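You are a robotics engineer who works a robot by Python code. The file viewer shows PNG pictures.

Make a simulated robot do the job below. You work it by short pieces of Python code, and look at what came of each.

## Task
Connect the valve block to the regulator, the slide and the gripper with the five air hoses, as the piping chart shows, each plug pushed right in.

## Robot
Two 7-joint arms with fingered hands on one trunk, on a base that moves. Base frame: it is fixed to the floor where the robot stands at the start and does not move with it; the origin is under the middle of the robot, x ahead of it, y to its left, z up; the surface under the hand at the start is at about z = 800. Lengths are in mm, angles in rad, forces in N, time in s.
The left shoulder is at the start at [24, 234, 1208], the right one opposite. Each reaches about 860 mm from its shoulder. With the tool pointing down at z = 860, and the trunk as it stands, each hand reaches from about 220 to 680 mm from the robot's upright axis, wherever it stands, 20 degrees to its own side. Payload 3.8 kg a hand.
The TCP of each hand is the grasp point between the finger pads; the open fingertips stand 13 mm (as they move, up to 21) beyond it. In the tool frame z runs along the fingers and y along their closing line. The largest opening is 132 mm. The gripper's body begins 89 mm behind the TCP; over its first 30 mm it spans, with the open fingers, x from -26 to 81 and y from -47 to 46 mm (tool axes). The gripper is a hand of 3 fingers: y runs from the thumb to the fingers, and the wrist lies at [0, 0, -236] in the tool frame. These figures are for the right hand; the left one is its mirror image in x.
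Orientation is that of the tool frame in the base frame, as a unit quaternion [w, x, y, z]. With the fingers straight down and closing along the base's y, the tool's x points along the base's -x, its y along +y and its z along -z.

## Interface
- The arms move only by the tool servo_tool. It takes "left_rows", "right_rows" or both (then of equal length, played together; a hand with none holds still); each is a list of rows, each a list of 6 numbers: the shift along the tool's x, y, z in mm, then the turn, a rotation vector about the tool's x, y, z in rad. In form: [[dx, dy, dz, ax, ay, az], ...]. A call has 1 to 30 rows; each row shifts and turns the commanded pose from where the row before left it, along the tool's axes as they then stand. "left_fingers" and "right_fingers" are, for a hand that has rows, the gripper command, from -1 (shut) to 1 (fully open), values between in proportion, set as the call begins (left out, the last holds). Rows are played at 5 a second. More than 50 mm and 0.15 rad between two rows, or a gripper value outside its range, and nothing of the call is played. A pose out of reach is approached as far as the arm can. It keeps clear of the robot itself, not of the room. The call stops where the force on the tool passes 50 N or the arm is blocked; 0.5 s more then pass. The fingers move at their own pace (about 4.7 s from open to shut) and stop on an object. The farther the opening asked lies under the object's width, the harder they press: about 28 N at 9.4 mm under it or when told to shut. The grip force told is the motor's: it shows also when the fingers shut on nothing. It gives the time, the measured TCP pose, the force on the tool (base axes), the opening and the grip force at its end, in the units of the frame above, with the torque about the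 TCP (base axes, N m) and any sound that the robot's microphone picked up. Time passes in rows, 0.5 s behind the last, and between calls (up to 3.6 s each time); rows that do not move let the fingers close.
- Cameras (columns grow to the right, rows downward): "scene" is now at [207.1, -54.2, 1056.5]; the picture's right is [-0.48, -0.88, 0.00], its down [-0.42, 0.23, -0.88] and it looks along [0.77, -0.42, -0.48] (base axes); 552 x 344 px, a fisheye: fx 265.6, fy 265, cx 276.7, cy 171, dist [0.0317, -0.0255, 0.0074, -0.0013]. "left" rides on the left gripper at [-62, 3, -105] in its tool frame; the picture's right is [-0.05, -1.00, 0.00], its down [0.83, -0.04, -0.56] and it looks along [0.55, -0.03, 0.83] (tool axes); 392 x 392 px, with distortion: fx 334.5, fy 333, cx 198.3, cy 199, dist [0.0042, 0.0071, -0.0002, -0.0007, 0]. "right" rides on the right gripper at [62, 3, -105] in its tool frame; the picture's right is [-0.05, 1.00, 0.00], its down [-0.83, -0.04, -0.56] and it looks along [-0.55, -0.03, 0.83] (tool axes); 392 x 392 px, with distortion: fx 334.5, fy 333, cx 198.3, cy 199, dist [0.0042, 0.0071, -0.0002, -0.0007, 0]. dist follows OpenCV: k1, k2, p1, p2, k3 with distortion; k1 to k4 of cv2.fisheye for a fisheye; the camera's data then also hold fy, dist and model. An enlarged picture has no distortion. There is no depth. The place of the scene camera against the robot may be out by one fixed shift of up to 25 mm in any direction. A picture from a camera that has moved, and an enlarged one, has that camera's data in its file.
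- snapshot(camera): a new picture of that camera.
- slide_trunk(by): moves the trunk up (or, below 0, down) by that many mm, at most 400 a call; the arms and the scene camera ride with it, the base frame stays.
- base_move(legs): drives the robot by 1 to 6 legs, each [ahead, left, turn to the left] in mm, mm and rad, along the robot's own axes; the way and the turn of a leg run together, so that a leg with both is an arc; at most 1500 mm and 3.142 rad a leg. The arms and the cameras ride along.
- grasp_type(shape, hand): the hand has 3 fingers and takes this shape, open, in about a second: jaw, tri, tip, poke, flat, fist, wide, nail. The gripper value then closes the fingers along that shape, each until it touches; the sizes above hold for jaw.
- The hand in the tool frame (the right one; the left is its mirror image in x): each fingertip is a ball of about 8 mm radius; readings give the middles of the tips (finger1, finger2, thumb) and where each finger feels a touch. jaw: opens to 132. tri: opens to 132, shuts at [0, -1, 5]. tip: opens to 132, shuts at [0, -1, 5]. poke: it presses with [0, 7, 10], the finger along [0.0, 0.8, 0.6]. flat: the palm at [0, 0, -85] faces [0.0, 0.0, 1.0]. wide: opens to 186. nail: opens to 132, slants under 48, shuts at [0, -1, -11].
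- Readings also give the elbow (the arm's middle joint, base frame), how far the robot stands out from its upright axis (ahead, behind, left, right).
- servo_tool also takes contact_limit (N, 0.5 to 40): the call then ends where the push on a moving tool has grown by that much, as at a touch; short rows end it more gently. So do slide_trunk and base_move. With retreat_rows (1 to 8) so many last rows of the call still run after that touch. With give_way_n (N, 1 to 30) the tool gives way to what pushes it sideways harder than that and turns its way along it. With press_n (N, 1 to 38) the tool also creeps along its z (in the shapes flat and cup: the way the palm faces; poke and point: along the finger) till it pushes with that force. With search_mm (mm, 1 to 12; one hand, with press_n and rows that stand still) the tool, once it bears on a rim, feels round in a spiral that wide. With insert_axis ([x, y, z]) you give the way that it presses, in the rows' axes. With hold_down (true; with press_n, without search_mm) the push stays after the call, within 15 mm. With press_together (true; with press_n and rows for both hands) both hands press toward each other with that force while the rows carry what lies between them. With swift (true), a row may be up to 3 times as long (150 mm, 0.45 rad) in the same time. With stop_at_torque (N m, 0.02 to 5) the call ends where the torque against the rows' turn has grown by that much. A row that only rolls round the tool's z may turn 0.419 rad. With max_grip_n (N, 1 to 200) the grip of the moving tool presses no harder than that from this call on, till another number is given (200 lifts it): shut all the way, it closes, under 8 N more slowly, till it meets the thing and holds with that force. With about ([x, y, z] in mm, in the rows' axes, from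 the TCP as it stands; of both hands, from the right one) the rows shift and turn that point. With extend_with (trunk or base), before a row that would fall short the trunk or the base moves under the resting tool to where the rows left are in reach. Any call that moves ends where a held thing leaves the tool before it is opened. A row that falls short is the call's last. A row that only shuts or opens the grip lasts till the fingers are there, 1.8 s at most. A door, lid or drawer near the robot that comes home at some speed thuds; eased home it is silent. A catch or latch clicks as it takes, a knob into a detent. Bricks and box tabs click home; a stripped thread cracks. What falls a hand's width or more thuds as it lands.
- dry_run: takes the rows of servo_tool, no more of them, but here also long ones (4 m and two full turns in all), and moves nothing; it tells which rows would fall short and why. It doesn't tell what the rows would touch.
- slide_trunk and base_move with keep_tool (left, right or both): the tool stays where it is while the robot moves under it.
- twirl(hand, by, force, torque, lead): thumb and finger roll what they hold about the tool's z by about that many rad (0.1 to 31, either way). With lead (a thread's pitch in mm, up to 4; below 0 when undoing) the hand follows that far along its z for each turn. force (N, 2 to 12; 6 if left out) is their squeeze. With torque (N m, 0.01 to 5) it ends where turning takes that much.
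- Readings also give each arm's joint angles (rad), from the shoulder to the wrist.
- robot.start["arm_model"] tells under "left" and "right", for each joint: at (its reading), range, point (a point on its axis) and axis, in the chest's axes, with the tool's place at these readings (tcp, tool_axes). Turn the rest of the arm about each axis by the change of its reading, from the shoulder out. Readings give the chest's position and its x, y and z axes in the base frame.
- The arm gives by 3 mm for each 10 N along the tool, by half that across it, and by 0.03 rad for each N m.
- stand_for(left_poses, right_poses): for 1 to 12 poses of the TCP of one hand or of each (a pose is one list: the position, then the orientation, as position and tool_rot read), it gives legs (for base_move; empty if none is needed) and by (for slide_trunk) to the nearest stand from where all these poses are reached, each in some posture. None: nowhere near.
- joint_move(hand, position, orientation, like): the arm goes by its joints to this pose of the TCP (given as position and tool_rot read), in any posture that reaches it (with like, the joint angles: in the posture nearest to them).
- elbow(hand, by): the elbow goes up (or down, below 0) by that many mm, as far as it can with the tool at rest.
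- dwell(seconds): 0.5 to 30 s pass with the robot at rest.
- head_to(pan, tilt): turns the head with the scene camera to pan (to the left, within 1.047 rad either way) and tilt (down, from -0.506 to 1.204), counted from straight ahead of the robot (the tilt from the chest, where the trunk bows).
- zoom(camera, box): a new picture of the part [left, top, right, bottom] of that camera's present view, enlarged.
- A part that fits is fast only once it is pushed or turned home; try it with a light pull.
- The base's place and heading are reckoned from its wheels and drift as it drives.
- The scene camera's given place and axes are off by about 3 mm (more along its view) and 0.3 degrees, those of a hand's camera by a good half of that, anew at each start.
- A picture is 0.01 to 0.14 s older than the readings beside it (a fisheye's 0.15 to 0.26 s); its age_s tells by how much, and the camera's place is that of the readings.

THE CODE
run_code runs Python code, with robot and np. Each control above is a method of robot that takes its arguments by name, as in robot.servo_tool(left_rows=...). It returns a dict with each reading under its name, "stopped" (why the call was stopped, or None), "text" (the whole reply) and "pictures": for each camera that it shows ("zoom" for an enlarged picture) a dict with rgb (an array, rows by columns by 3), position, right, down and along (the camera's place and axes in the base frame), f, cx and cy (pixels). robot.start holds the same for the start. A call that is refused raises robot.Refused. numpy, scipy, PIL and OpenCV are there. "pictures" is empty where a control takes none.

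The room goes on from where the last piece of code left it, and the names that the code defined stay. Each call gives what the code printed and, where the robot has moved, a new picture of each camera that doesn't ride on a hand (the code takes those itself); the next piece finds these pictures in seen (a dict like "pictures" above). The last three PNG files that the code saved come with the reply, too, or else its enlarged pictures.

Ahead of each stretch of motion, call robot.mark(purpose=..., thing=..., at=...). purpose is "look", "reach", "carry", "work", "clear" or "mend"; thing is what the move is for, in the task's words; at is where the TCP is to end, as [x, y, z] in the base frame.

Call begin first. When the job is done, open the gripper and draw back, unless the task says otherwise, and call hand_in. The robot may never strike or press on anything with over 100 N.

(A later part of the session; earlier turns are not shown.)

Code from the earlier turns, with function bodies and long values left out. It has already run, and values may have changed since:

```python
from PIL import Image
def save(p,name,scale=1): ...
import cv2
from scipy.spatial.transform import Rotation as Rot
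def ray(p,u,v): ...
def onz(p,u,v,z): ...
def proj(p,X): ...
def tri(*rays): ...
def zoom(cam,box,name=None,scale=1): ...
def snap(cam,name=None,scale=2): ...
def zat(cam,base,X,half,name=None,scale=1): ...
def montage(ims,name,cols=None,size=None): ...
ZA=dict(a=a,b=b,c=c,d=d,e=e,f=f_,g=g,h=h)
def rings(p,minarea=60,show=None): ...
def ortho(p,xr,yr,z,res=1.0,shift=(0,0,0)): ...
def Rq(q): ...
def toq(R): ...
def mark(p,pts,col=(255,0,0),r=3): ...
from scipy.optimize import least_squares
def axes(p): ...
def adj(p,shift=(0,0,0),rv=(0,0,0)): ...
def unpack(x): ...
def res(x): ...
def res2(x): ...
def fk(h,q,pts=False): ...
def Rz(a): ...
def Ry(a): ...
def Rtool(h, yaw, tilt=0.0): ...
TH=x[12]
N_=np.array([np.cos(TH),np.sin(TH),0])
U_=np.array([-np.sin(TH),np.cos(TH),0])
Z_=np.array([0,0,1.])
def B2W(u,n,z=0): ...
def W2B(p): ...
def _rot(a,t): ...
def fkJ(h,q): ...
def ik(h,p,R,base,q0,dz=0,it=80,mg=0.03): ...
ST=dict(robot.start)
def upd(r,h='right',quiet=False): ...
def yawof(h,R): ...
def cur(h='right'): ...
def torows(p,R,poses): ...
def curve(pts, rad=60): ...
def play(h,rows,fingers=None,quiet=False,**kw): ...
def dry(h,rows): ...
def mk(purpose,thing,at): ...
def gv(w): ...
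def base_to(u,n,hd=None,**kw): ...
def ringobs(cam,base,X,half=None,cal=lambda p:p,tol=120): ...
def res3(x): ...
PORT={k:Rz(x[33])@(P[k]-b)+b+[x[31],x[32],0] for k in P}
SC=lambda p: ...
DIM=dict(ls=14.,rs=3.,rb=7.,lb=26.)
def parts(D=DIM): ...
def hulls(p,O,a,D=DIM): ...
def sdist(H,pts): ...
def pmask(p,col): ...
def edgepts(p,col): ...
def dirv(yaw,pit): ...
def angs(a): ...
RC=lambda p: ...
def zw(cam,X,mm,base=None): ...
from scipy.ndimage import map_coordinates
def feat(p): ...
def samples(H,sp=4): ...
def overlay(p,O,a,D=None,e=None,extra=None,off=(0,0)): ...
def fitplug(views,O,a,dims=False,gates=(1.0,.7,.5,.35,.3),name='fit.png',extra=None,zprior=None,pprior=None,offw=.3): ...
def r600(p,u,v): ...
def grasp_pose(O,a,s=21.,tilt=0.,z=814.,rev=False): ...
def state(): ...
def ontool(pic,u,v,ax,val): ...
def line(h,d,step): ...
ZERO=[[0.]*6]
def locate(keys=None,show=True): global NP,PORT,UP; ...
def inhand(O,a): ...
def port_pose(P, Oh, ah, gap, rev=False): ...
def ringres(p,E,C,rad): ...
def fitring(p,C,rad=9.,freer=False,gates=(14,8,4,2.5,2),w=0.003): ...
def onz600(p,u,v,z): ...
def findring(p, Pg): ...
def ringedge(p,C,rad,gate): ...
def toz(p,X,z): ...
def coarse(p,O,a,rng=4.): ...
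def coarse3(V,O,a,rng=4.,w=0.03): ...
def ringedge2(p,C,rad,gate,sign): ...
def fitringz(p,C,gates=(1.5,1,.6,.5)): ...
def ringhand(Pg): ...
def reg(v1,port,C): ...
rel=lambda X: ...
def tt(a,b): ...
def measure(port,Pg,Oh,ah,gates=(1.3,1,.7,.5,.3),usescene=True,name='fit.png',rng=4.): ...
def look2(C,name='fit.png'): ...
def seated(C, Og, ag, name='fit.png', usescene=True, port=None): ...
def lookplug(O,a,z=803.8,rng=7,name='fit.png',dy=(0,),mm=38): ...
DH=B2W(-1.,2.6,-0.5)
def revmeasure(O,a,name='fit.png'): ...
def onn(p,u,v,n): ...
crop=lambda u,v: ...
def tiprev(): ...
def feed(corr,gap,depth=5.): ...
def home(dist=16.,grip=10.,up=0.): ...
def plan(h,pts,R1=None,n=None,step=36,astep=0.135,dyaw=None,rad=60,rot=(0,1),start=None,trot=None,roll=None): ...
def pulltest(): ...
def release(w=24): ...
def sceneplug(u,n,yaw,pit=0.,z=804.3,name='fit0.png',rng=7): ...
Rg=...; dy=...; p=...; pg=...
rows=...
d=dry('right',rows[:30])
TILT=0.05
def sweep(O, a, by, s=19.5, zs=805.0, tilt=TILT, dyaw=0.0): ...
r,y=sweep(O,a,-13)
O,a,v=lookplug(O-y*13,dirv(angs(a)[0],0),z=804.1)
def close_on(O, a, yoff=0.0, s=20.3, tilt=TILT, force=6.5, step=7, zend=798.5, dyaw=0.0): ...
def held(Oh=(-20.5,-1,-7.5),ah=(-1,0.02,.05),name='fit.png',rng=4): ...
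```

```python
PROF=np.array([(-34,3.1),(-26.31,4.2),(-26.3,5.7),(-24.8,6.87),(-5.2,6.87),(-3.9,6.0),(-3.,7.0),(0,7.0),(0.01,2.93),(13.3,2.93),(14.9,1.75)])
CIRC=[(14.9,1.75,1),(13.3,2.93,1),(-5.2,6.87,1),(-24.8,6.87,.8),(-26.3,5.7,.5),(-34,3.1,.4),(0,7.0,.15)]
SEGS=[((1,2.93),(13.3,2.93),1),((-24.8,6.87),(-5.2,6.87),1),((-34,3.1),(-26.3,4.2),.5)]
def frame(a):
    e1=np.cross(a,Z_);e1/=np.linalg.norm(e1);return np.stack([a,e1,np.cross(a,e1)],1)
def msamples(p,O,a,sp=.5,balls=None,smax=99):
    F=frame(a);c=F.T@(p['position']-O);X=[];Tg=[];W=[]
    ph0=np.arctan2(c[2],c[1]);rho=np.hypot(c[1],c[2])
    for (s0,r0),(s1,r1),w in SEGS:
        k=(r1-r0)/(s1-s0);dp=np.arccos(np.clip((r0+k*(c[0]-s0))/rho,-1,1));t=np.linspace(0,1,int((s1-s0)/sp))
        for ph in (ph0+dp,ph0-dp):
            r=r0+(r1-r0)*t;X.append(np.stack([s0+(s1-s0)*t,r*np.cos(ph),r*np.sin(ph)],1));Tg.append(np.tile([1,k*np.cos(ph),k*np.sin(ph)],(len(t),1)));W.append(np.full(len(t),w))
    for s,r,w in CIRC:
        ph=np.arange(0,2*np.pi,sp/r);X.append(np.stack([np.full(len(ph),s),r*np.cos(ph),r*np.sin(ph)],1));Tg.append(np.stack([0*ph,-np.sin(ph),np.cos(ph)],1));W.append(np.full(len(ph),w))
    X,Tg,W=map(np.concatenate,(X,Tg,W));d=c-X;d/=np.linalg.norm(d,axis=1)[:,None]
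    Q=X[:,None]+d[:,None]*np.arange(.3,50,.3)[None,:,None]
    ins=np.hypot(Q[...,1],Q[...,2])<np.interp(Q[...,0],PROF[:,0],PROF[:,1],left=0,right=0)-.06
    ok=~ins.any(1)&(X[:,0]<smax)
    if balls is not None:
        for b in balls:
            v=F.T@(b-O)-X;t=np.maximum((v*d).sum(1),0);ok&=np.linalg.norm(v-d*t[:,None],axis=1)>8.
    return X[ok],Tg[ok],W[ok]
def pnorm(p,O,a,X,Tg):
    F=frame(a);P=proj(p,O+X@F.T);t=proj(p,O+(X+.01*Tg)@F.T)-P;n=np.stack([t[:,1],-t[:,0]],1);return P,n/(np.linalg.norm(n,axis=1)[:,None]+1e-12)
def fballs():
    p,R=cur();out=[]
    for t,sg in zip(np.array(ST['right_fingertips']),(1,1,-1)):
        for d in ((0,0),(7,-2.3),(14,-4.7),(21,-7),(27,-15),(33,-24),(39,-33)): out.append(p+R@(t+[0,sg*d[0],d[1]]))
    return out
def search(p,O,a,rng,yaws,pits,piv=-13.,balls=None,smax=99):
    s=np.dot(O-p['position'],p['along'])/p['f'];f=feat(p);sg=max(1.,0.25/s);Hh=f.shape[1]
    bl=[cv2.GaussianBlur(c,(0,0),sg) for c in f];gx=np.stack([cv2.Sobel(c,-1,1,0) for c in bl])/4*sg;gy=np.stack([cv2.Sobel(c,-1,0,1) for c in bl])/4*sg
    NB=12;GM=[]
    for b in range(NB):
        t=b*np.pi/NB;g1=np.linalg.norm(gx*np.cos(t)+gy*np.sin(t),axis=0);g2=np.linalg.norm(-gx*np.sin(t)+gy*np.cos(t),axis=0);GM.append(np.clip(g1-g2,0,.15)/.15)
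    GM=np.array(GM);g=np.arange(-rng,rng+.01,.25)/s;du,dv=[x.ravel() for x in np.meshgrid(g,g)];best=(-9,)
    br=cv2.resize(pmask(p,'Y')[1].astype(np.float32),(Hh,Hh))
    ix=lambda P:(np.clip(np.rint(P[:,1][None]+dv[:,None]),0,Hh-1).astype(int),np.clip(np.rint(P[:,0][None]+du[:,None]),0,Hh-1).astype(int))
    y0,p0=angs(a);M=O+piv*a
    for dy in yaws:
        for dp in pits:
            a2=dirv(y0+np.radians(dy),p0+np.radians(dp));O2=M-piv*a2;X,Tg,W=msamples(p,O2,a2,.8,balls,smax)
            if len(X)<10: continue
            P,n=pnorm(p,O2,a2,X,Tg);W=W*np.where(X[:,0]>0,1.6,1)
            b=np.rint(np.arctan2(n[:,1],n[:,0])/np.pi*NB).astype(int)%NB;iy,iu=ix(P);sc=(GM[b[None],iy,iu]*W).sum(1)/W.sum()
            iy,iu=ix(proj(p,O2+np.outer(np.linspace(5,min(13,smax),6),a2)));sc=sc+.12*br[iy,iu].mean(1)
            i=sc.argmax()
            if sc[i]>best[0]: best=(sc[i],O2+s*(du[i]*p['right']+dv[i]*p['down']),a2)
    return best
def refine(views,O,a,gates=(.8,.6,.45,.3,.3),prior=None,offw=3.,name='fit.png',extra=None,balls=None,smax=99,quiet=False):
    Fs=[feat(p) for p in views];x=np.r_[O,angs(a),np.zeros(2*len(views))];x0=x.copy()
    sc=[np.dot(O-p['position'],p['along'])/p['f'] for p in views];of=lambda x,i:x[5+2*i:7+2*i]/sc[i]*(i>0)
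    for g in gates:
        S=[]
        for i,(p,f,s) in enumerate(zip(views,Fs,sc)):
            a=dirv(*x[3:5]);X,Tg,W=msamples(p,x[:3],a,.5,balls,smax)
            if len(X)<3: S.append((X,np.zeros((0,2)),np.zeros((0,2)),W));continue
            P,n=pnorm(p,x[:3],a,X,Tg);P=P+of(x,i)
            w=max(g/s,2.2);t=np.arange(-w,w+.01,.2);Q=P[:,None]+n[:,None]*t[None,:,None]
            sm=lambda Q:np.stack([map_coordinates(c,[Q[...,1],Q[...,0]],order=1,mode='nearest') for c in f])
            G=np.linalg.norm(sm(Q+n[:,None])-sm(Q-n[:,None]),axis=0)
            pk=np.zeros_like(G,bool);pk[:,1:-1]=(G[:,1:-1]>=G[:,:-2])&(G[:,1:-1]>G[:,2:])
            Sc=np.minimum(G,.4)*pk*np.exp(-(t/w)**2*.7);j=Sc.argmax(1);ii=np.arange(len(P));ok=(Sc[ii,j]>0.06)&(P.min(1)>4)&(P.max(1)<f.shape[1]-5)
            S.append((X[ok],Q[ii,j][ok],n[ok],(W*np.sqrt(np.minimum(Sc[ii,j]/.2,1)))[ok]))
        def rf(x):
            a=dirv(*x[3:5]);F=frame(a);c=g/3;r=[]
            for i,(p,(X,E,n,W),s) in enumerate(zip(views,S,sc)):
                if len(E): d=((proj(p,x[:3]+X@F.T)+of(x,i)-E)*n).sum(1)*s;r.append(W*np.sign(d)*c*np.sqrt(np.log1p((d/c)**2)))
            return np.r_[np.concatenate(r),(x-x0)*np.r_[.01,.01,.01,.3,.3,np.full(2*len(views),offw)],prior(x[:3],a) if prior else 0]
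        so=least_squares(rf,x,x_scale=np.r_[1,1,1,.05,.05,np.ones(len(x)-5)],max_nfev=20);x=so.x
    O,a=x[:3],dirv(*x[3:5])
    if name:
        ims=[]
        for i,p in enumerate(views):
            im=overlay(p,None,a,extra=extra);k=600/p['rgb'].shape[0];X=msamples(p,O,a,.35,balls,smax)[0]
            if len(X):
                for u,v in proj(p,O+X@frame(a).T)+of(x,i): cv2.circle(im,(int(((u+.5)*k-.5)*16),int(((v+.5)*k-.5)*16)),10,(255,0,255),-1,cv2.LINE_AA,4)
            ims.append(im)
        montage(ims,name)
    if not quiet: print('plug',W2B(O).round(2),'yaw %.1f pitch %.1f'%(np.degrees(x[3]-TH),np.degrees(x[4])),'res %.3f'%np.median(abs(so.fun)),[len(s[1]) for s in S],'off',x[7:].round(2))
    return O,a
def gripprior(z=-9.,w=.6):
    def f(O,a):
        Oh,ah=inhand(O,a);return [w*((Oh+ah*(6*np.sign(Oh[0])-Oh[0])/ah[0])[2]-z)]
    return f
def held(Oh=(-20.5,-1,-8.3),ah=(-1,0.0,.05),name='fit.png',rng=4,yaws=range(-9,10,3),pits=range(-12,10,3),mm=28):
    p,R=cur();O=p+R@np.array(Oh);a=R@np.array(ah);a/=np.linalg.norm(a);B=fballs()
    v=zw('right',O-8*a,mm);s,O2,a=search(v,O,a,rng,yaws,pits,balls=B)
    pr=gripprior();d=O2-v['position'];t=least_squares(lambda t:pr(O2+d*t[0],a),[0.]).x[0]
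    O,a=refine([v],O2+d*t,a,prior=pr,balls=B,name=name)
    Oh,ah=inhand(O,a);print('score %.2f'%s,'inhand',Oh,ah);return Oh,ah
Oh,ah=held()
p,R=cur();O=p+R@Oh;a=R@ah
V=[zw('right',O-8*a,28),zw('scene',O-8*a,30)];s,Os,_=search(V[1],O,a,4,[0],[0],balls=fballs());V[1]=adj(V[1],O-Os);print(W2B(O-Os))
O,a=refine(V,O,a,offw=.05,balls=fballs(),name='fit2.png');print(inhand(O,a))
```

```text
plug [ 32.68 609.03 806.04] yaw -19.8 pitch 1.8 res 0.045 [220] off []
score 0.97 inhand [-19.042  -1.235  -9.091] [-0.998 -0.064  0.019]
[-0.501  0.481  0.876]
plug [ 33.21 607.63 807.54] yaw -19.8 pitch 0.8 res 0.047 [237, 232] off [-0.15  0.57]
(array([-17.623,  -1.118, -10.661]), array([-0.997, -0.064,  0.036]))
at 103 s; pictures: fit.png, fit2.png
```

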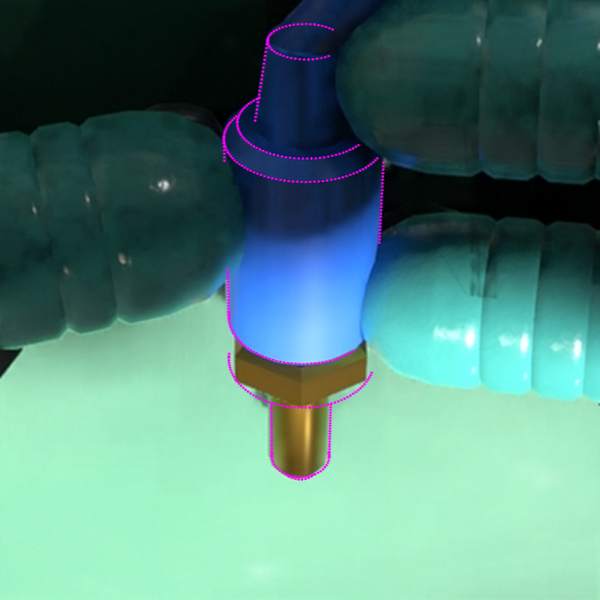

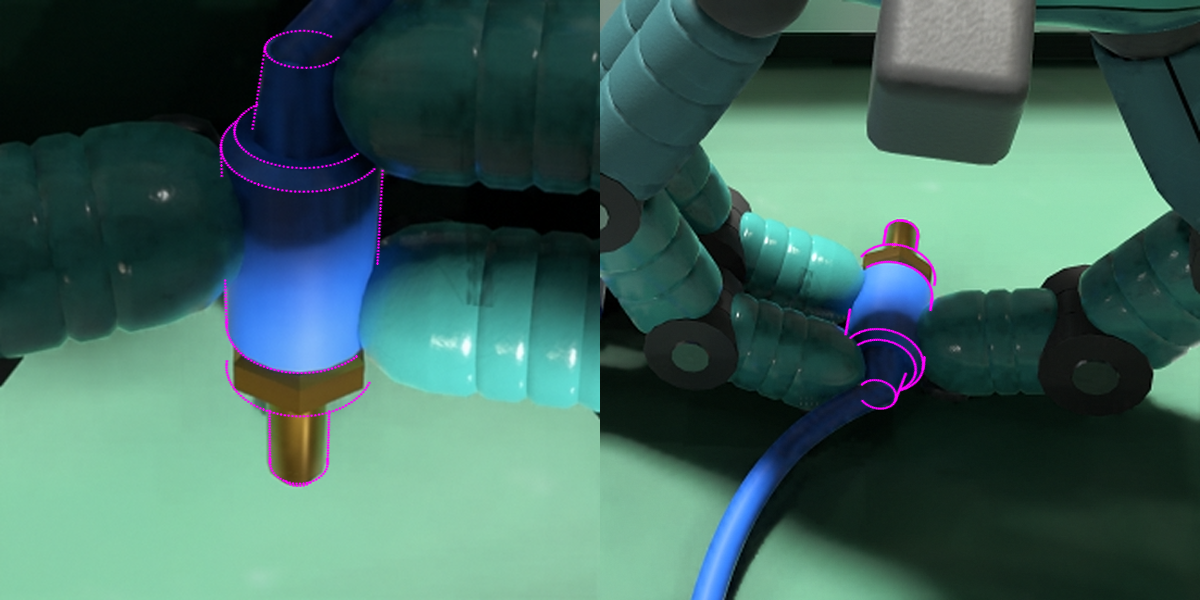

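```python
DIM['ls']=14.9
def port_pose(P,Oh,ah,gap,rev=False,roll=0.):
    def f(x): return Rtool('right',x[0],x[1])@ah-NP
    s=least_squares(f,[TH+(np.pi if rev else 0),0.05]);R=Rot.from_rotvec(NP*roll).as_matrix()@Rtool('right',*s.x)
    return P-NP*(gap+DIM['ls'])-R@Oh,R
def measure(port,Pg,Oh,ah,usescene=True,name='fit.png'):
    C,vr=ringhand(Pg);B=fballs();p,R=cur();O=p+R@Oh;a=R@ah
    v=zw('right',O-7*a,28);s,O2,a=search(v,O,a,4,range(-6,7,3),range(-12,10,3),balls=B)
    pr=gripprior(-9.7,.4);d=O2-v['position'];O=O2+d*least_squares(lambda t:pr(O2+d*t[0],a),[0.]).x[0]
    O,a=refine([v,vr],O,a,prior=pr,balls=B,name=name,extra=C)
    rel=lambda O,a:np.array([(O+a*DIM['ls']-C)@e for e in (UP,NP,Z_)]).round(2)
    print('score %.2f'%s,'hand only: tip-port',rel(O,a),'inhand',inhand(O,a))
    if usescene:
        vs=reg(zw('scene',O,30),port,C);s,Os,_=search(vs,O,a,3,[0],[0],balls=B)
        O3,e=tri((v['position'],(O-v['position'])/np.linalg.norm(O-v['position'])),(vs['position'],(Os-vs['position'])/np.linalg.norm(Os-vs['position'])))
        O3,a3=refine([v,vs,vr],O3,a,balls=B,name=name,extra=C)
        print('score %.2f'%s,np.round(e,2),'stereo: tip-port',rel(O3,a3),'inhand',inhand(O3,a3))
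        if s>.6 and np.linalg.norm(O3-O)<3.5: O,a=O3,a3
    return C,O,a,rel(O,a)
def carry(thing,port,via,Oh,ah,gap=7,rev=False,roll=0.,lift=50,rot=(0.1,0.85),step=30,back=40,dyaw=None):
    pp,Rp=port_pose(PORT[port]+DH,Oh,ah,gap,rev,roll);p,R=cur();mk('carry',thing,pp)
    rows=plan('right',[p+[0,0,lift]]+via+[pp-NP*back+Z_*4,pp],Rp,rot=rot,step=step,dyaw=dyaw)+ZERO*2
    d=dry('right',rows[:30])
    if 'every row' not in d['text'] or len(rows)>32: return None
    r=play('right',rows);print(r['right_fingertips']);return None if r['stopped'] else r
Oh=np.array([-18.3,-1.2,-9.9]);ah=np.array([-.998,-.064,.028])
r=carry('blue hose','IN',[B2W(-330,575,848)],Oh,ah)
if r: C,O,a,T=measure('IN',PORT['IN']+DH,Oh,ah)
```

```text
22 rows: every row is in reach
right fingertips at the last pose, as now bent (base frame): [[467.0, -577.0, 847.0], [490.0, -583.0, 848.0], [472.0, -604.0, 849.0]]
t 107.1 stop None | tcp [-397.4  644.9  837.5] yaw 3.8 F [1.1 0.5 0.1] w 7.4 g 6.2 q [-0.129, 1.309, 0.267, 1.203, -1.813, 1.464, 1.538]
   > left_mean force: [-0.05, -0.46, -0.24]
   > right_mean force: [0.33, 0.16, -0.26]
   > right_touch: [[5.6, 6.8, -9.6], [-11.2, 5.8, -10.3], [-0.7, -7.3, -10.9]]
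   > right joints allow a turn about the tool's z of: [1.92, -4.538]
   > stops so far: 1
[[11.8, 11.1, -10.6], [-12.3, 10.9, -10.6], [0.0, -13.2, -12.3]]
ring hand [-397.26  684.8   845.69] [  9.59 105.     4.34 110.     0.02]
plug [-397.32  662.73  846.61] yaw -0.9 pitch -1.8 res 0.050 [224, 102] off [-0.03 -0.01]
score 0.89 hand only: tip-port [-0.28 -7.18  0.44] inhand (array([-18.027,  -1.177,  -8.601]), array([-0.995, -0.08 ,  0.06 ]))
ring scene [-396.86  685.08  845.05] None
plug [-397.34  663.34  845.96] yaw -0.9 pitch -1.4 res 0.048 [237, 56, 102] off [ 0.01  0.01 -0.03  0.  ]
score 0.74 [0.28 0.28] stereo: tip-port [-0.3  -6.57 -0.1 ] inhand (array([-18.622,  -1.232,  -7.938]), array([-0.995, -0.08 ,  0.053]))
at 108 s; pictures: scene, fit.png
```

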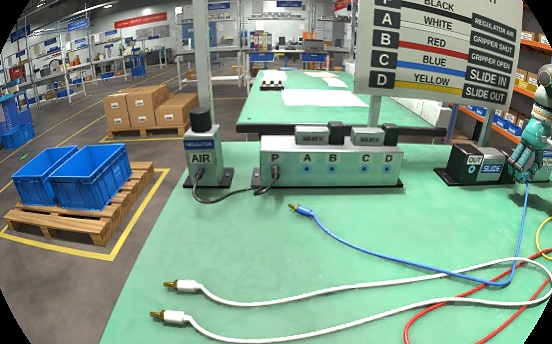

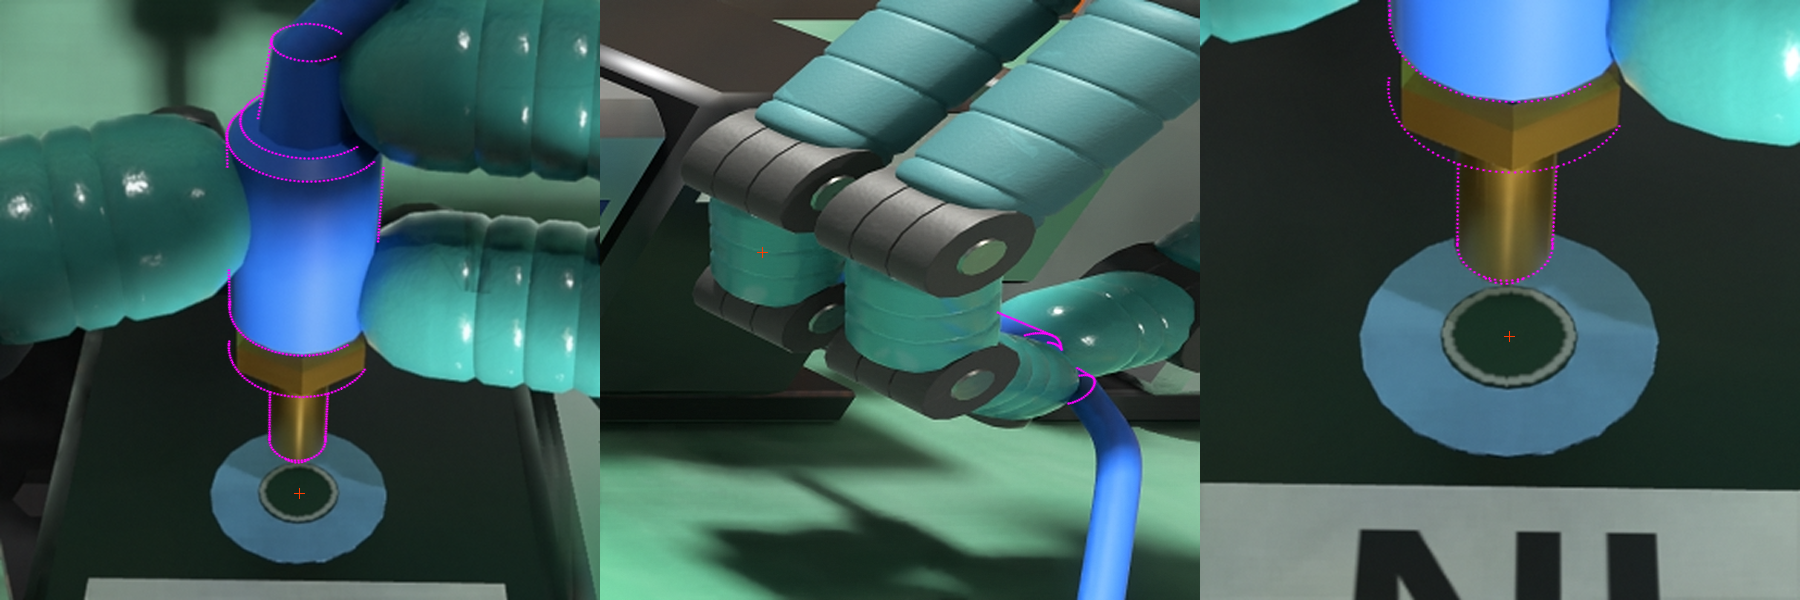

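```python
def ringhand(Pg):
    v=zw('right',Pg-NP*5,19);c=fitringz(v,toz(v,findring(v,Pg),Pg[2]))
    C=v['position']+(c[0]-v['position'])*(13.87/(c[1]+c[3]) if min(c[2],c[4])>70 else 1)
    print('ring hand',W2B(C).round(2),np.round(c[1:],2));return C,v
def insert(thing,C,T,zb=0.):
    n0=cur()[0]@NP;mk('work',thing,cur()[0]+NP*(15-T[1]))
    r=feed(-UP*T[0]+Z_*(zb-T[2]),-T[1])
    if not r['stopped'] and np.array(r['right_wrist_force'])@NP>-5.5: r=home()
    print('advance %.1f of %.1f'%(cur()[0]@NP-n0,15-T[1]));look2(C)
    return 'snap' in r['text']
C,O,a,T=measure('IN',PORT['IN']+DH,Oh,ah,usescene=False,name=None)
if abs(T[0])<2 and abs(T[2])<2.5: ok=insert('blue hose',C,T,0.4)
```

```text
ring hand [-398.53  686.95  845.4 ] [  9.63 106.     4.36 109.     0.02]
plug [-398.42  664.28  846.89] yaw -1.0 pitch -1.9 res 0.050 [234, 109] off [ 0.02 -0.02]
score 0.92 hand only: tip-port [-0.16 -7.78  1.  ] inhand (array([-19.512,  -2.383,  -8.83 ]), array([-0.995, -0.083,  0.061]))
t 112.0 stop None | tcp [-396.7  656.4  836.4] yaw 3.8 F [ 1.1 -3.5  0.9] w 7.3 g 6.8 q [-0.056, 1.309, 0.222, 1.138, -1.819, 1.47, 1.51]
   > right_touch: [[6.9, 7.5, -9.7], [-11.2, 4.4, -10.1], [-1.0, -6.6, -11.0]]
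   > right joints allow a turn about the tool's z of: [1.571, -4.538]
   > stops so far: 1
t 113.9 stop None | tcp [-397.5  669.   836.1] yaw 3.8 F [  0.6 -14.1   1.2] w 7.3 g 9.9 q [0.038, 1.309, 0.162, 1.059, -1.834, 1.48, 1.475]
   > right_touch: [[7.4, 5.8, -10.1], [-11.5, 5.7, -9.8], [-1.3, -7.5, -11.0]]
   > right joints allow a turn about the tool's z of: [1.571, -4.363]
   > heard: snap
   > stops so far: 1
advance 24.0 of 22.8
at 114 s; pictures: scene, fit.png
```

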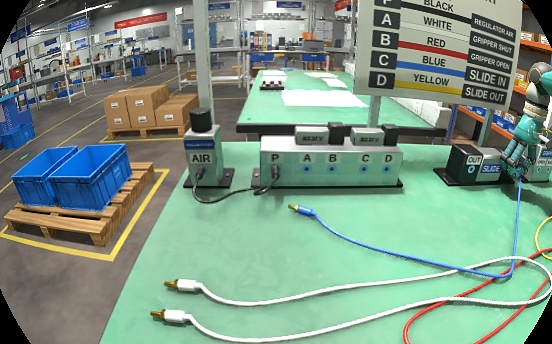

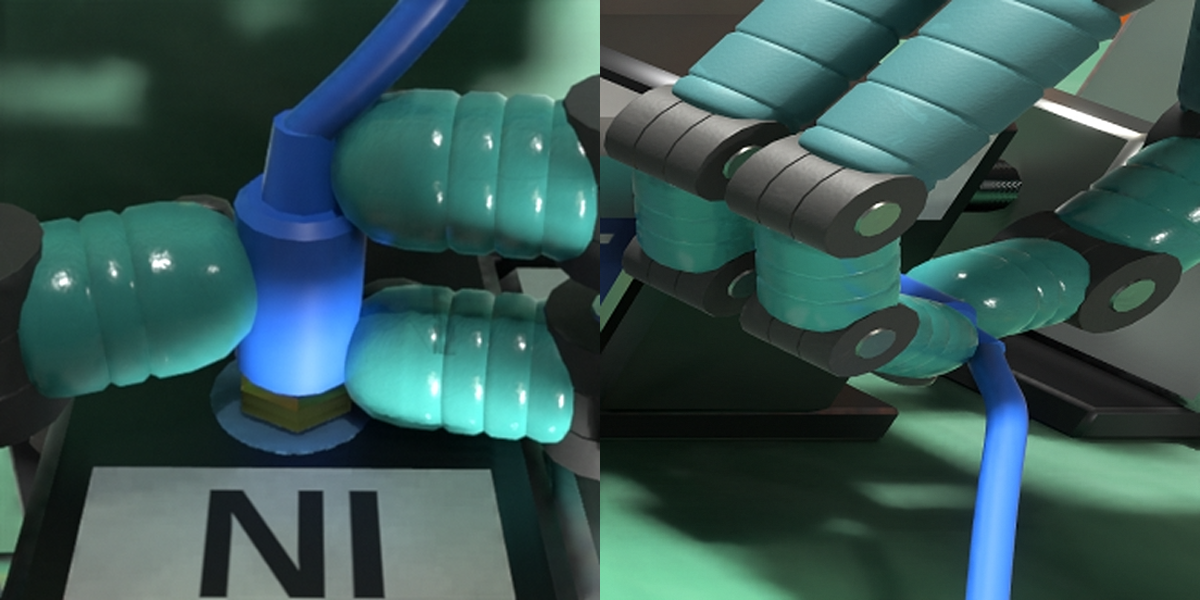

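```python
def RC(p):
    t,R=cur();q=adj(p);q['position']=t+R@np.array([62,3,-105.5]);return q
def pulltest():
    F=-np.array(ST['right_wrist_force'])@NP;p0=cur()[0]
    r=play('right',line('right',-NP*(F*.45+4.),3.5)+ZERO*2)
    Fm=np.array(r['right_mean force'])@NP;back=(p0-cur()[0])@NP;print('pull %.1f N, gave %.1f mm'%(Fm,back));return Fm>3 and back<4
def topmap(name='map.png',ur=(-700,400),nr=(230,760),z=800.):
    us=np.arange(ur[1],ur[0],-.7);ns=np.arange(nr[1],nr[0],-.7);Nn,Uu=np.meshgrid(ns,us,indexing='ij')
    P=Uu.reshape(-1,1)*U_+Nn.reshape(-1,1)*N_+Z_*z;out=np.zeros(Nn.shape+(3,),np.uint8)
    for box in ([0,0,552,344],[100,150,300,344],[250,150,450,344],[400,200,552,344],[430,140,552,262],[500,150,552,300],[520,180,552,260]):
        q=SC(zoom('scene',box));uv=proj(q,P).reshape(Nn.shape+(2,)).astype(np.float32);ok=(uv.min(2)>0)&(uv.max(2)<551)&(((P-q['position'])@q['along']).reshape(Nn.shape)>0)
        out[ok]=cv2.remap(np.asarray(q['rgb']).astype(np.uint8),uv[...,0],uv[...,1],cv2.INTER_CUBIC)[ok]
    for n in range(300,800,100): y=int((nr[1]-n)/.7);cv2.line(out,(0,y),(out.shape[1],y),(60,60,60),1);cv2.putText(out,str(n),(0,y),0,0.5,(255,255,0))
    for u in range(-600,400,100): x=int((ur[1]-u)/.7);cv2.line(out,(x,0),(x,out.shape[0]),(60,60,60),1);cv2.putText(out,str(u),(x,12),0,0.5,(255,255,0))
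    Image.fromarray(out).save(name)
ok=pulltest()
topmap()
```

```text
t 115.0 stop None | tcp [-396.7  667.4  835.9] yaw 3.8 F [-0.2  3.1 -2.1] w 7.1 g 10.2 q [-0.002, 1.312, 0.187, 1.091, -1.824, 1.47, 1.487]
   > left_mean force: [-0.23, -0.12, 0.24]
   > right_mean force: [2.6, -2.05, -1.86]
   > right_touch: [[7.2, 6.8, -10.4], [-11.1, 4.7, -9.7], [0.0, -6.5, -10.9]]
   > right joints allow a turn about the tool's z of: [1.571, -4.363]
   > stops so far: 1
pull 3.1 N, gave 1.6 mm
at 115 s; pictures: scene, map.png
```

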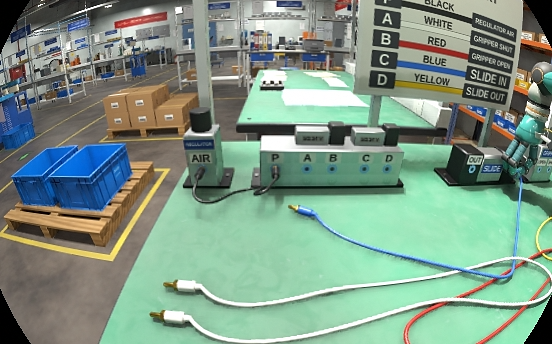

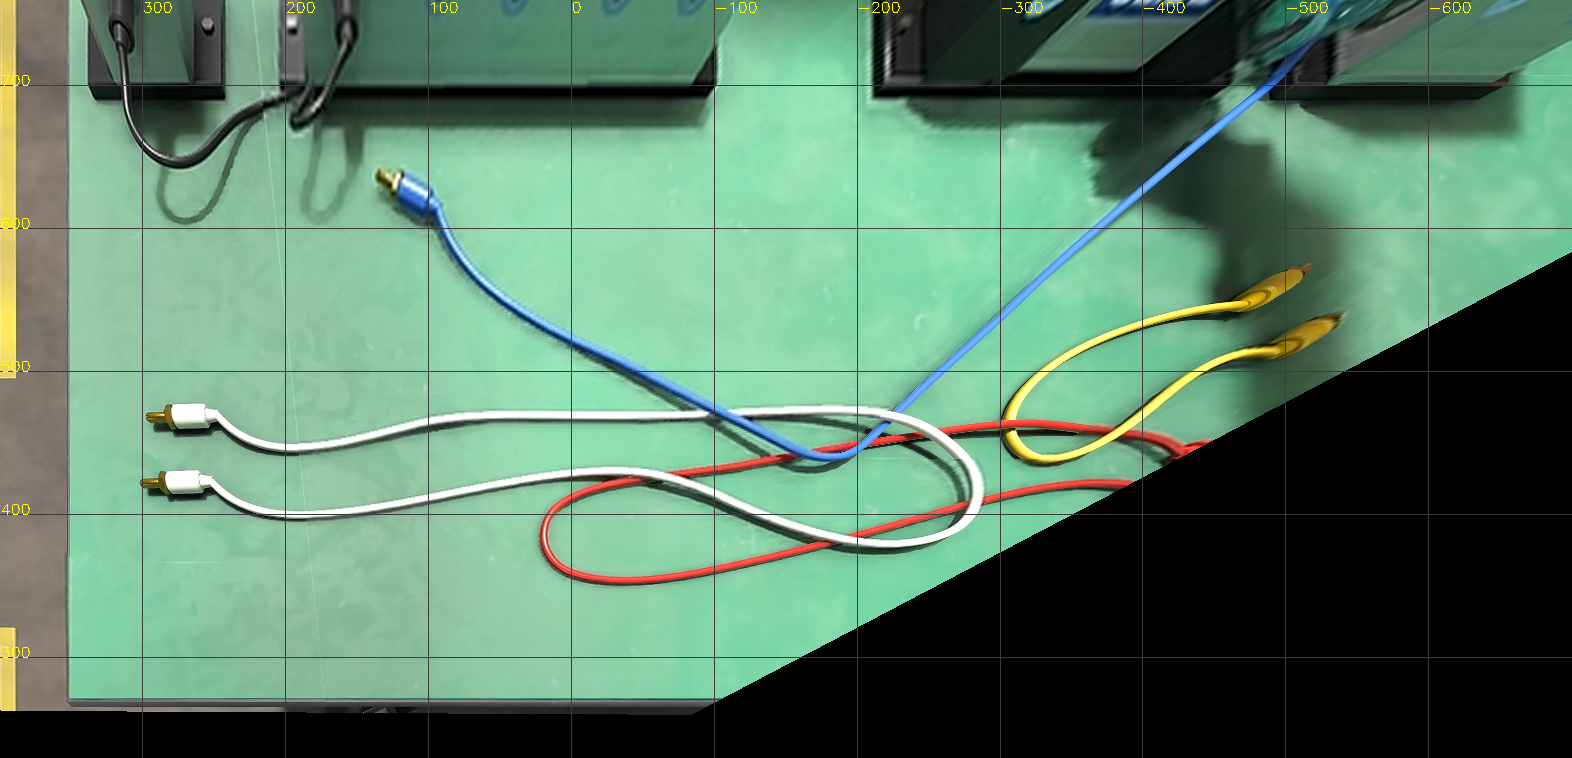

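```python
def tableprior(z=804.2,w=1.5): return lambda O,a:[w*(O[2]-z-max(0,a[2])*25)]
def onbench(O,a,cam='right',rng=7,yaws=range(-12,13,3),pits=(-9,-6,-3,0,2),name='fit.png',mm=38,v=None):
    a=dirv(angs(a)[0],0);B=fballs();v=v or zw(cam,O-9*a,mm);s,O,a=search(v,O,a,rng,yaws,pits,balls=B)
    O,a=refine([v],toz(v,O,804.2),a,prior=tableprior(),balls=B,name=name);print('score %.2f'%s,'inhand',inhand(O,a));return O,a
def goover(thing,O,a,via=(),rev=False,z=826,up=(22,48),rot=(0.15,1),dyaw=None,step=36):
    pg=O-19.5*dirv(angs(a)[0],0);pg[2]=z;Rg=Rtool('right',angs(a)[0]+(np.pi if rev else 0),-TILT if rev else TILT)
    p,R=cur();mk('reach',thing,np.r_[pg[:2],798])
    rows=plan('right',[p-NP*up[0]+Z_*up[1]]+list(via)+[pg+Z_*45,pg],Rg,rot=rot,astep=.145,rad=45,dyaw=dyaw,step=step)+ZERO
    d=dry('right',rows[:30])
    if 'every row' not in d['text'] or len(rows)>31: return None
    r=play('right',rows);return None if r['stopped'] else r
g=adj(ZA['g']);T=onz(g,120,722-392,804);E=onz(g,328,660-392,804);a=(T-E)/np.linalg.norm(T-E)
O,a=onbench(T-15*a,a,v=g,name='fit0.png')
mk('clear','blue hose',cur()[0]-NP*20+Z_*45)
if release() and goover('yellow hose',O,a,rot=(0.25,1)):
    O,a=onbench(O,a);R1=snap('right','r1.png')
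```

```text
plug [-482.87  560.19  805.29] yaw -59.0 pitch 2.5 res 0.058 [374] off []
score 0.94 inhand (array([113.548, -78.915,  27.056]), array([-0.459, -0.888, -0.027]))
t 115.9 stop None | tcp [-397.  668.  836.] yaw 3.6 F [-0.4  0.3 -0.5] w 22.3 g 0.0 q [0.014, 1.312, 0.176, 1.079, -1.826, 1.473, 1.482]
   > right joints allow a turn about the tool's z of: [1.571, -4.363]
   > stops so far: 1
14 rows: every row is in reach
right fingertips at the last pose, as now bent (base frame): [[379.0, -607.0, 836.0], [383.0, -630.0, 838.0], [341.0, -627.0, 838.0]]
t 119.1 stop None | tcp [-464.9  548.9  825.9] yaw -59.3 F [0.8 1.2 0.8] w 23.4 g 0.0 q [-0.517, 1.148, 0.623, 1.381, -1.894, 1.466, 2.532]
   > right joints allow a turn about the tool's z of: [0.524, -5.585]
   > stops so far: 1
plug [-482.94  558.66  805.01] yaw -57.9 pitch 1.8 res 0.043 [353] off []
score 0.98 inhand (array([-19.409,  -0.827,  21.936]), array([-1.   ,  0.023,  0.021]))
at 119 s; pictures: scene, fit0.png, fit.png, r1.png
```

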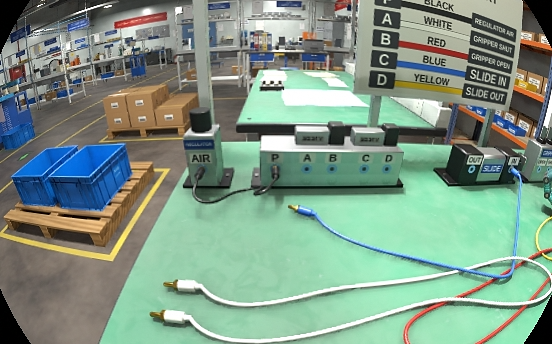

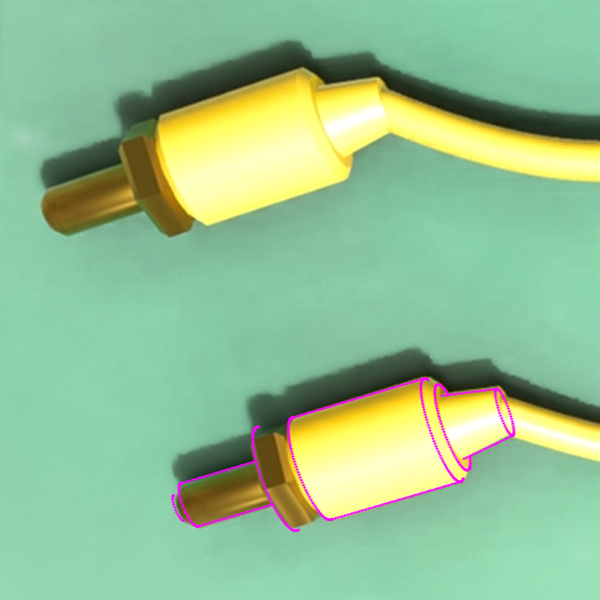

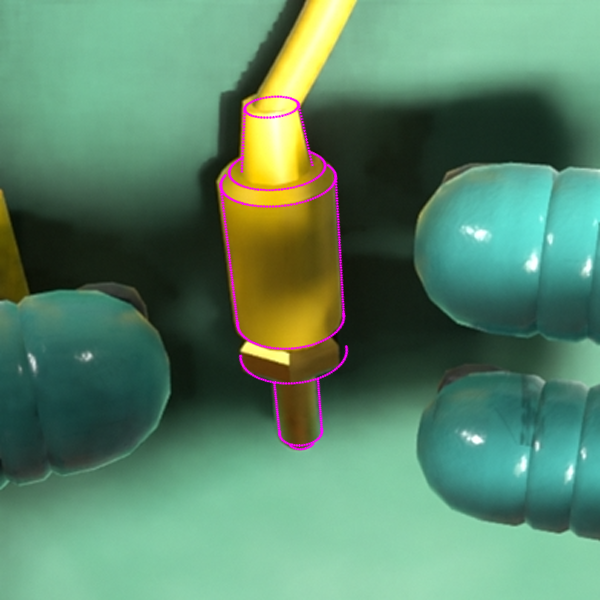

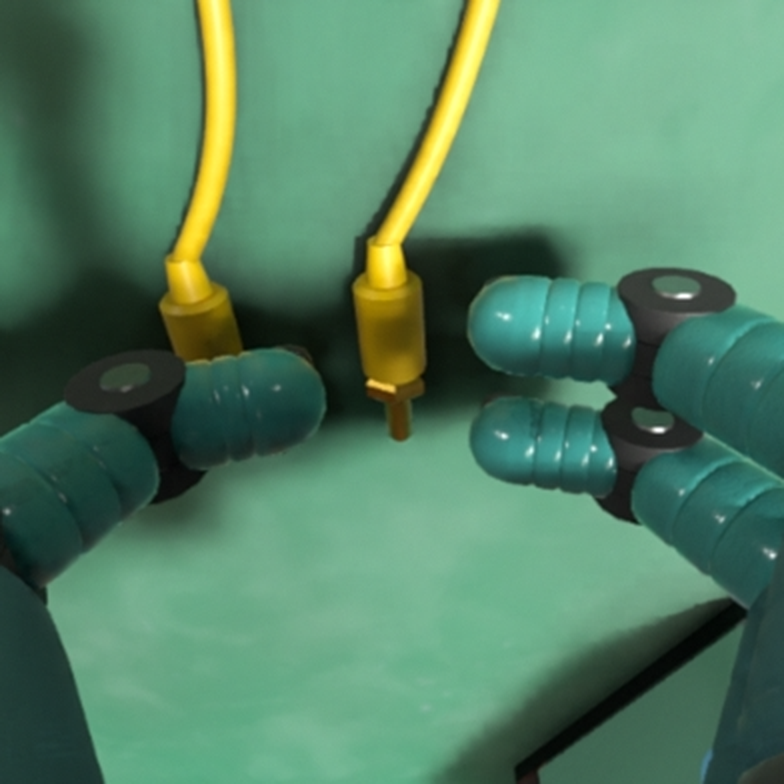

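```python
r,y=sweep(O,a,14,s=17.5,zs=805.)
O,a=onbench(O+y*12,a,yaws=range(-21,22,3))
```

```text
t 121.3 stop None | tcp [-458.5  567.2  801.4] yaw -57.8 F [-0.3  1.2 -0.7] w 23.3 g 0.1 q [-0.414, 1.152, 0.518, 1.302, -1.92, 1.429, 2.505]
   > right joints allow a turn about the tool's z of: [0.524, -5.411]
   > stops so far: 1
plug [-477.08  570.53  804.99] yaw -55.6 pitch 1.8 res 0.058 [328] off []
score 0.96 inhand (array([-17.598,  -7.102,  -2.709]), array([-0.999,  0.038,  0.018]))
at 121 s; pictures: scene, fit.png
```

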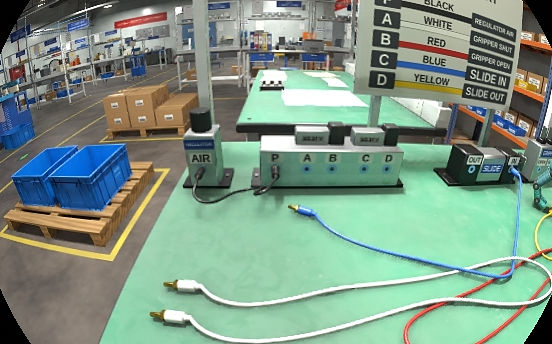

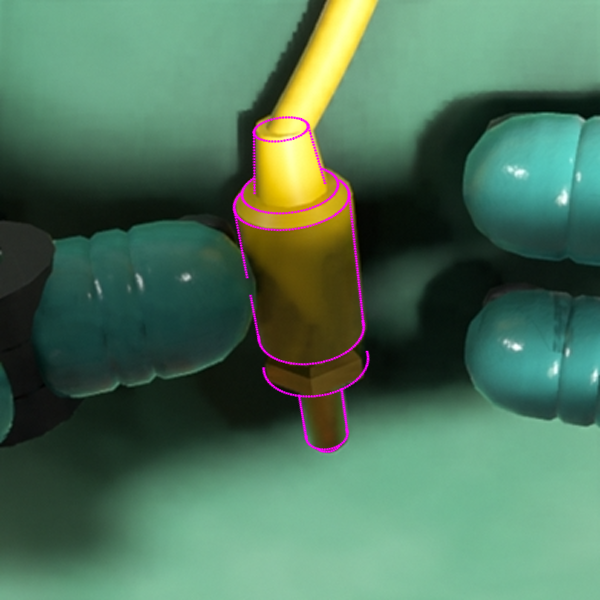

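```python
def good(Oh,ah): return -22.8<Oh[0]<-17.8 and abs(ah[1])<.2 and -.08<ah[2]<.3 and 4<ST['right_gripper_width']<12
r=close_on(O,a,yoff=-5.5,s=20.6,step=3)
Oh,ah=held(name='fit0.png')
if r and good(Oh,ah):
    r=carry('yellow hose','D',[B2W(-110,585,855)],Oh,ah,lift=65,back=30)
    if r: C,O,a,T=measure('D',PORT['D']+DH,Oh,ah)
```

```text
t 122.2 stop None | tcp [-456.6  565.6  798. ] yaw -55.3 F [0.7 0.8 0.1] w 23.3 g 0.1 q [-0.428, 1.145, 0.517, 1.321, -1.918, 1.417, 2.47]
   > right joints allow a turn about the tool's z of: [1.047, -5.411]
   > stops so far: 1
t 125.9 stop None | tcp [-457.2  561.4  797.6] yaw -55.3 F [-1.1  1.7  2.9] w 7.8 g 6.0 q [-0.435, 1.141, 0.52, 1.321, -1.916, 1.412, 2.464]
   > left_mean force: [0.1, -0.1, -0.09]
   > right_mean force: [1.31, 0.14, 3.11]
   > right_touch: [[7.6, 6.8, -6.4], [-12.7, 6.0, -9.9], [0.5, -7.5, -11.3]]
   > right joints allow a turn about the tool's z of: [1.047, -5.411]
   > stops so far: 1
[[12.5, 8.9, -10.9], [-12.3, 12.4, -10.8], [0.3, -14.2, -12.2]]
plug [-474.74  572.2   807.11] yaw -54.7 pitch 1.2 res 0.049 [248] off []
score 0.98 inhand [-21.017  -1.031  -8.471] [-1.     0.012  0.029]
21 rows: every row is in reach
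right fingertips at the last pose, as now bent (base frame): [[585.0, -249.0, 845.0], [608.0, -254.0, 845.0], [588.0, -275.0, 847.0]]
t 130.2 stop None | tcp [-48.5 647.5 834.7] yaw -0.9 F [-0.3  0.1 -1.2] w 7.3 g 6.8 q [0.497, 1.089, -0.332, 1.723, -2.018, 1.667, 2.513]
   > left_mean force: [0.04, -0.23, 0.22]
   > right_mean force: [0.18, 0.09, -0.34]
   > right_touch: [[4.8, 5.9, -10.1], [-10.8, 6.5, -10.8], [-0.9, -8.1, -10.8]]
   > right joints allow a turn about the tool's z of: [0.698, -5.585]
   > stops so far: 1
[[12.5, 8.9, -10.9], [-12.3, 12.4, -10.8], [-0.3, -14.3, -12.1]]
ring hand [-48.45 686.82 845.46] [  9.57 105.     4.44 107.     0.04]
plug [-49.72 667.91 843.78] yaw -0.7 pitch -1.1 res 0.042 [238, 115] off [ 0.01 -0.  ]
score 1.00 hand only: tip-port [-1.44 -4.02 -1.96] inhand (array([-20.704,  -0.902,  -8.465]), array([-0.999,  0.004,  0.048]))
ring scene [-46.72 684.77 845.05] [  9.46  69.     4.42 104.     0.04]
plug [-49.71 667.75 843.95] yaw -0.6 pitch -1.1 res 0.046 [237, 179, 115] off [-0.   -0.03  0.01 -0.01]
score 1.00 [0.24 0.24] stereo: tip-port [-1.4  -4.17 -1.81] inhand (array([-20.556,  -0.895,  -8.641]), array([-0.999,  0.005,  0.05 ]))
at 131 s; pictures: scene, fit0.png, fit.png
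```

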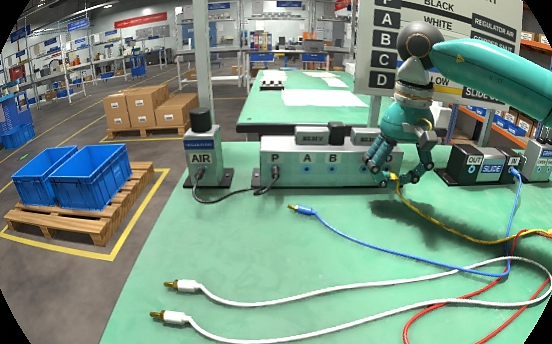

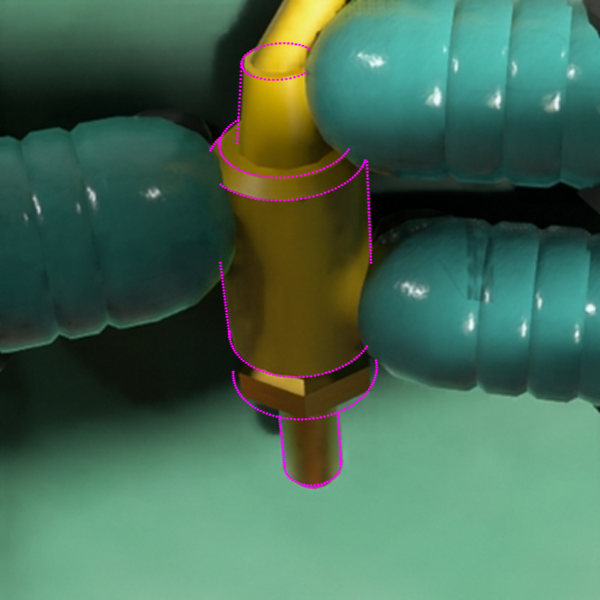

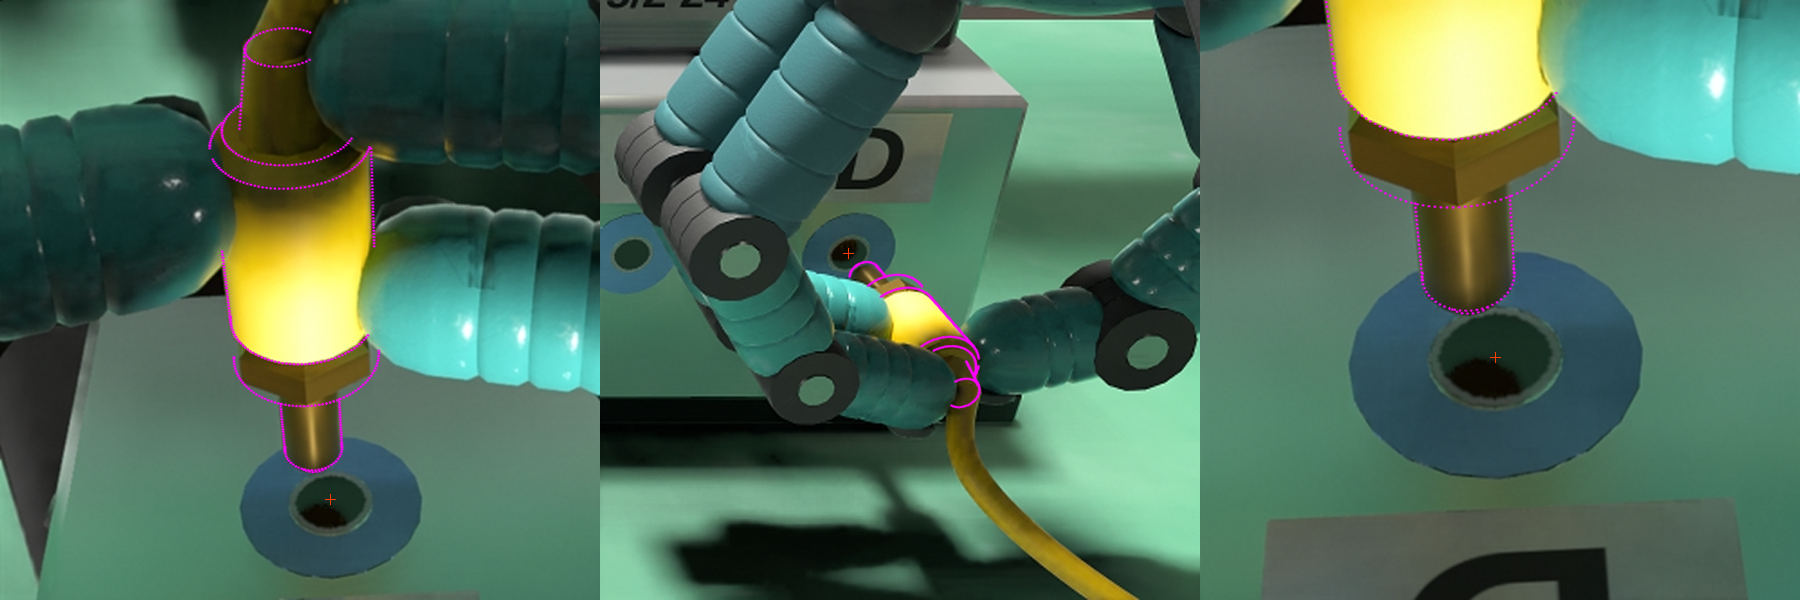

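```python
def plugin(thing,port,C,Oh,ah,usescene=True):
    C,O,a,T=measure(port,C,Oh,ah,usescene,name=None);Oh,ah=inhand(O,a)
    ang=np.degrees(np.arccos(a@NP))
    if np.hypot(T[0],T[2])>1.3 or ang>3:
        p,R=cur();Rc=Rot.from_rotvec(np.cross(a,NP)*(ang>2)).as_matrix()@R;g=max(-T[1]-3,min(-T[1]-1,3))
        pp=C-NP*(g+DIM['ls'])+Z_*.3-Rc@Oh;mk('work',thing,pp+NP*(g+15))
        play('right',plan('right',[pp],Rc,step=3,astep=.04)+ZERO)
        C,O,a,T=measure(port,C,Oh,ah,usescene,name='fit0.png')
    if np.hypot(T[0],T[2])>2: return False,C
    if not insert(thing,C,T,0.3): return False,C
    return pulltest(),C
Oh,ah=inhand(O,a)
ok,C=plugin('yellow hose','D',C,Oh,ah);print(ok)
topmap()
```

```text
ring hand [-48.44 687.15 845.96] [  9.52 105.     4.42 114.     0.02]
plug [-49.75 667.98 843.66] yaw -0.7 pitch -1.3 res 0.043 [236, 115] off [0.01 0.02]
score 0.99 hand only: tip-port [-1.48 -4.28 -2.64] inhand (array([-20.775,  -0.936,  -8.349]), array([-0.999,  0.004,  0.053]))
ring scene [-46.72 684.76 845.05] [  9.47  68.     4.43 103.     0.04]
plug [-49.76 667.38 844.24] yaw -0.5 pitch -1.5 res 0.053 [230, 204, 114] off [0.06 0.04 0.02 0.02]
score 1.00 [0.12 0.12] stereo: tip-port [-1.44 -4.87 -2.1 ] inhand (array([-20.196,  -0.948,  -8.949]), array([-0.998,  0.007,  0.055]))
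t 132.6 stop None | tcp [-47.2 648.8 835.2] yaw -0.9 F [-0.1  0.3 -0.8] w 7.3 g 6.9 q [0.506, 1.087, -0.333, 1.719, -2.018, 1.67, 2.513]
   > right_touch: [[5.7, 5.5, -10.1], [-12.2, 6.5, -9.9], [-0.7, -8.5, -11.4]]
   > right joints allow a turn about the tool's z of: [0.698, -5.585]
   > stops so far: 1
ring hand [-48.99 686.4  844.63] [  9.34 106.     4.33  95.     0.02]
plug [-48.64 669.04 844.09] yaw -0.7 pitch -1.2 res 0.040 [233, 116] off [-0.    0.01]
score 0.98 hand only: tip-port [ 0.16 -2.46 -0.85] inhand (array([-20.489,  -1.055,  -8.247]), array([-0.999,  0.002,  0.053]))
ring scene [-46.79 684.78 845.05] [ 9.48 54.    4.43 74.    0.05]
plug [-48.65 668.69 844.37] yaw -0.6 pitch -1.5 res 0.055 [234, 199, 114] off [0.08 0.09 0.01 0.04]
score 0.95 [0.22 0.22] stereo: tip-port [ 0.2  -2.81 -0.65] inhand (array([-20.146,  -1.067,  -8.532]), array([-0.998,  0.005,  0.058]))
t 134.9 stop None | tcp [-46.3 655.1 836. ] yaw -1.1 F [-0.6 -2.5  0. ] w 7.3 g 6.7 q [0.524, 1.082, -0.34, 1.689, -2.019, 1.669, 2.496]
   > right_touch: [[6.3, 5.6, -10.0], [-10.6, 6.0, -10.0], [0.0, -7.7, -11.6]]
   > right joints allow a turn about the tool's z of: [0.698, -5.585]
   > stops so far: 1
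t 136.8 stop None | tcp [-45.6 666.1 837.2] yaw -0.7 F [ -0.7 -12.2  -1.8] w 6.1 g 9.8 q [0.56, 1.072, -0.354, 1.628, -2.019, 1.669, 2.457]
   > right_touch: [[6.8, 5.8, -10.6], [-10.7, 5.7, -9.5], [0.2, -7.6, -11.1]]
   > right joints allow a turn about the tool's z of: [0.698, -5.411]
   > heard: snap
   > stops so far: 1
advance 17.2 of 17.8
t 137.9 stop None | tcp [-47.  666.  837.1] yaw -0.8 F [-0.7  5.5 -1.9] w 5.7 g 10.0 q [0.548, 1.077, -0.347, 1.649, -2.021, 1.665, 2.47]
   > left_mean force: [0.24, 0.17, -0.06]
   > right_mean force: [4.33, -1.62, -1.32]
   > right_touch: [[5.0, 6.0, -9.7], [-10.5, 6.2, -9.1], [-0.3, -7.1, -11.2]]
   > right joints allow a turn about the tool's z of: [0.698, -5.585]
   > stops so far: 1
pull 4.6 N, gave 0.1 mm
True
at 138 s; pictures: scene, fit0.png, fit.png, map.png
```

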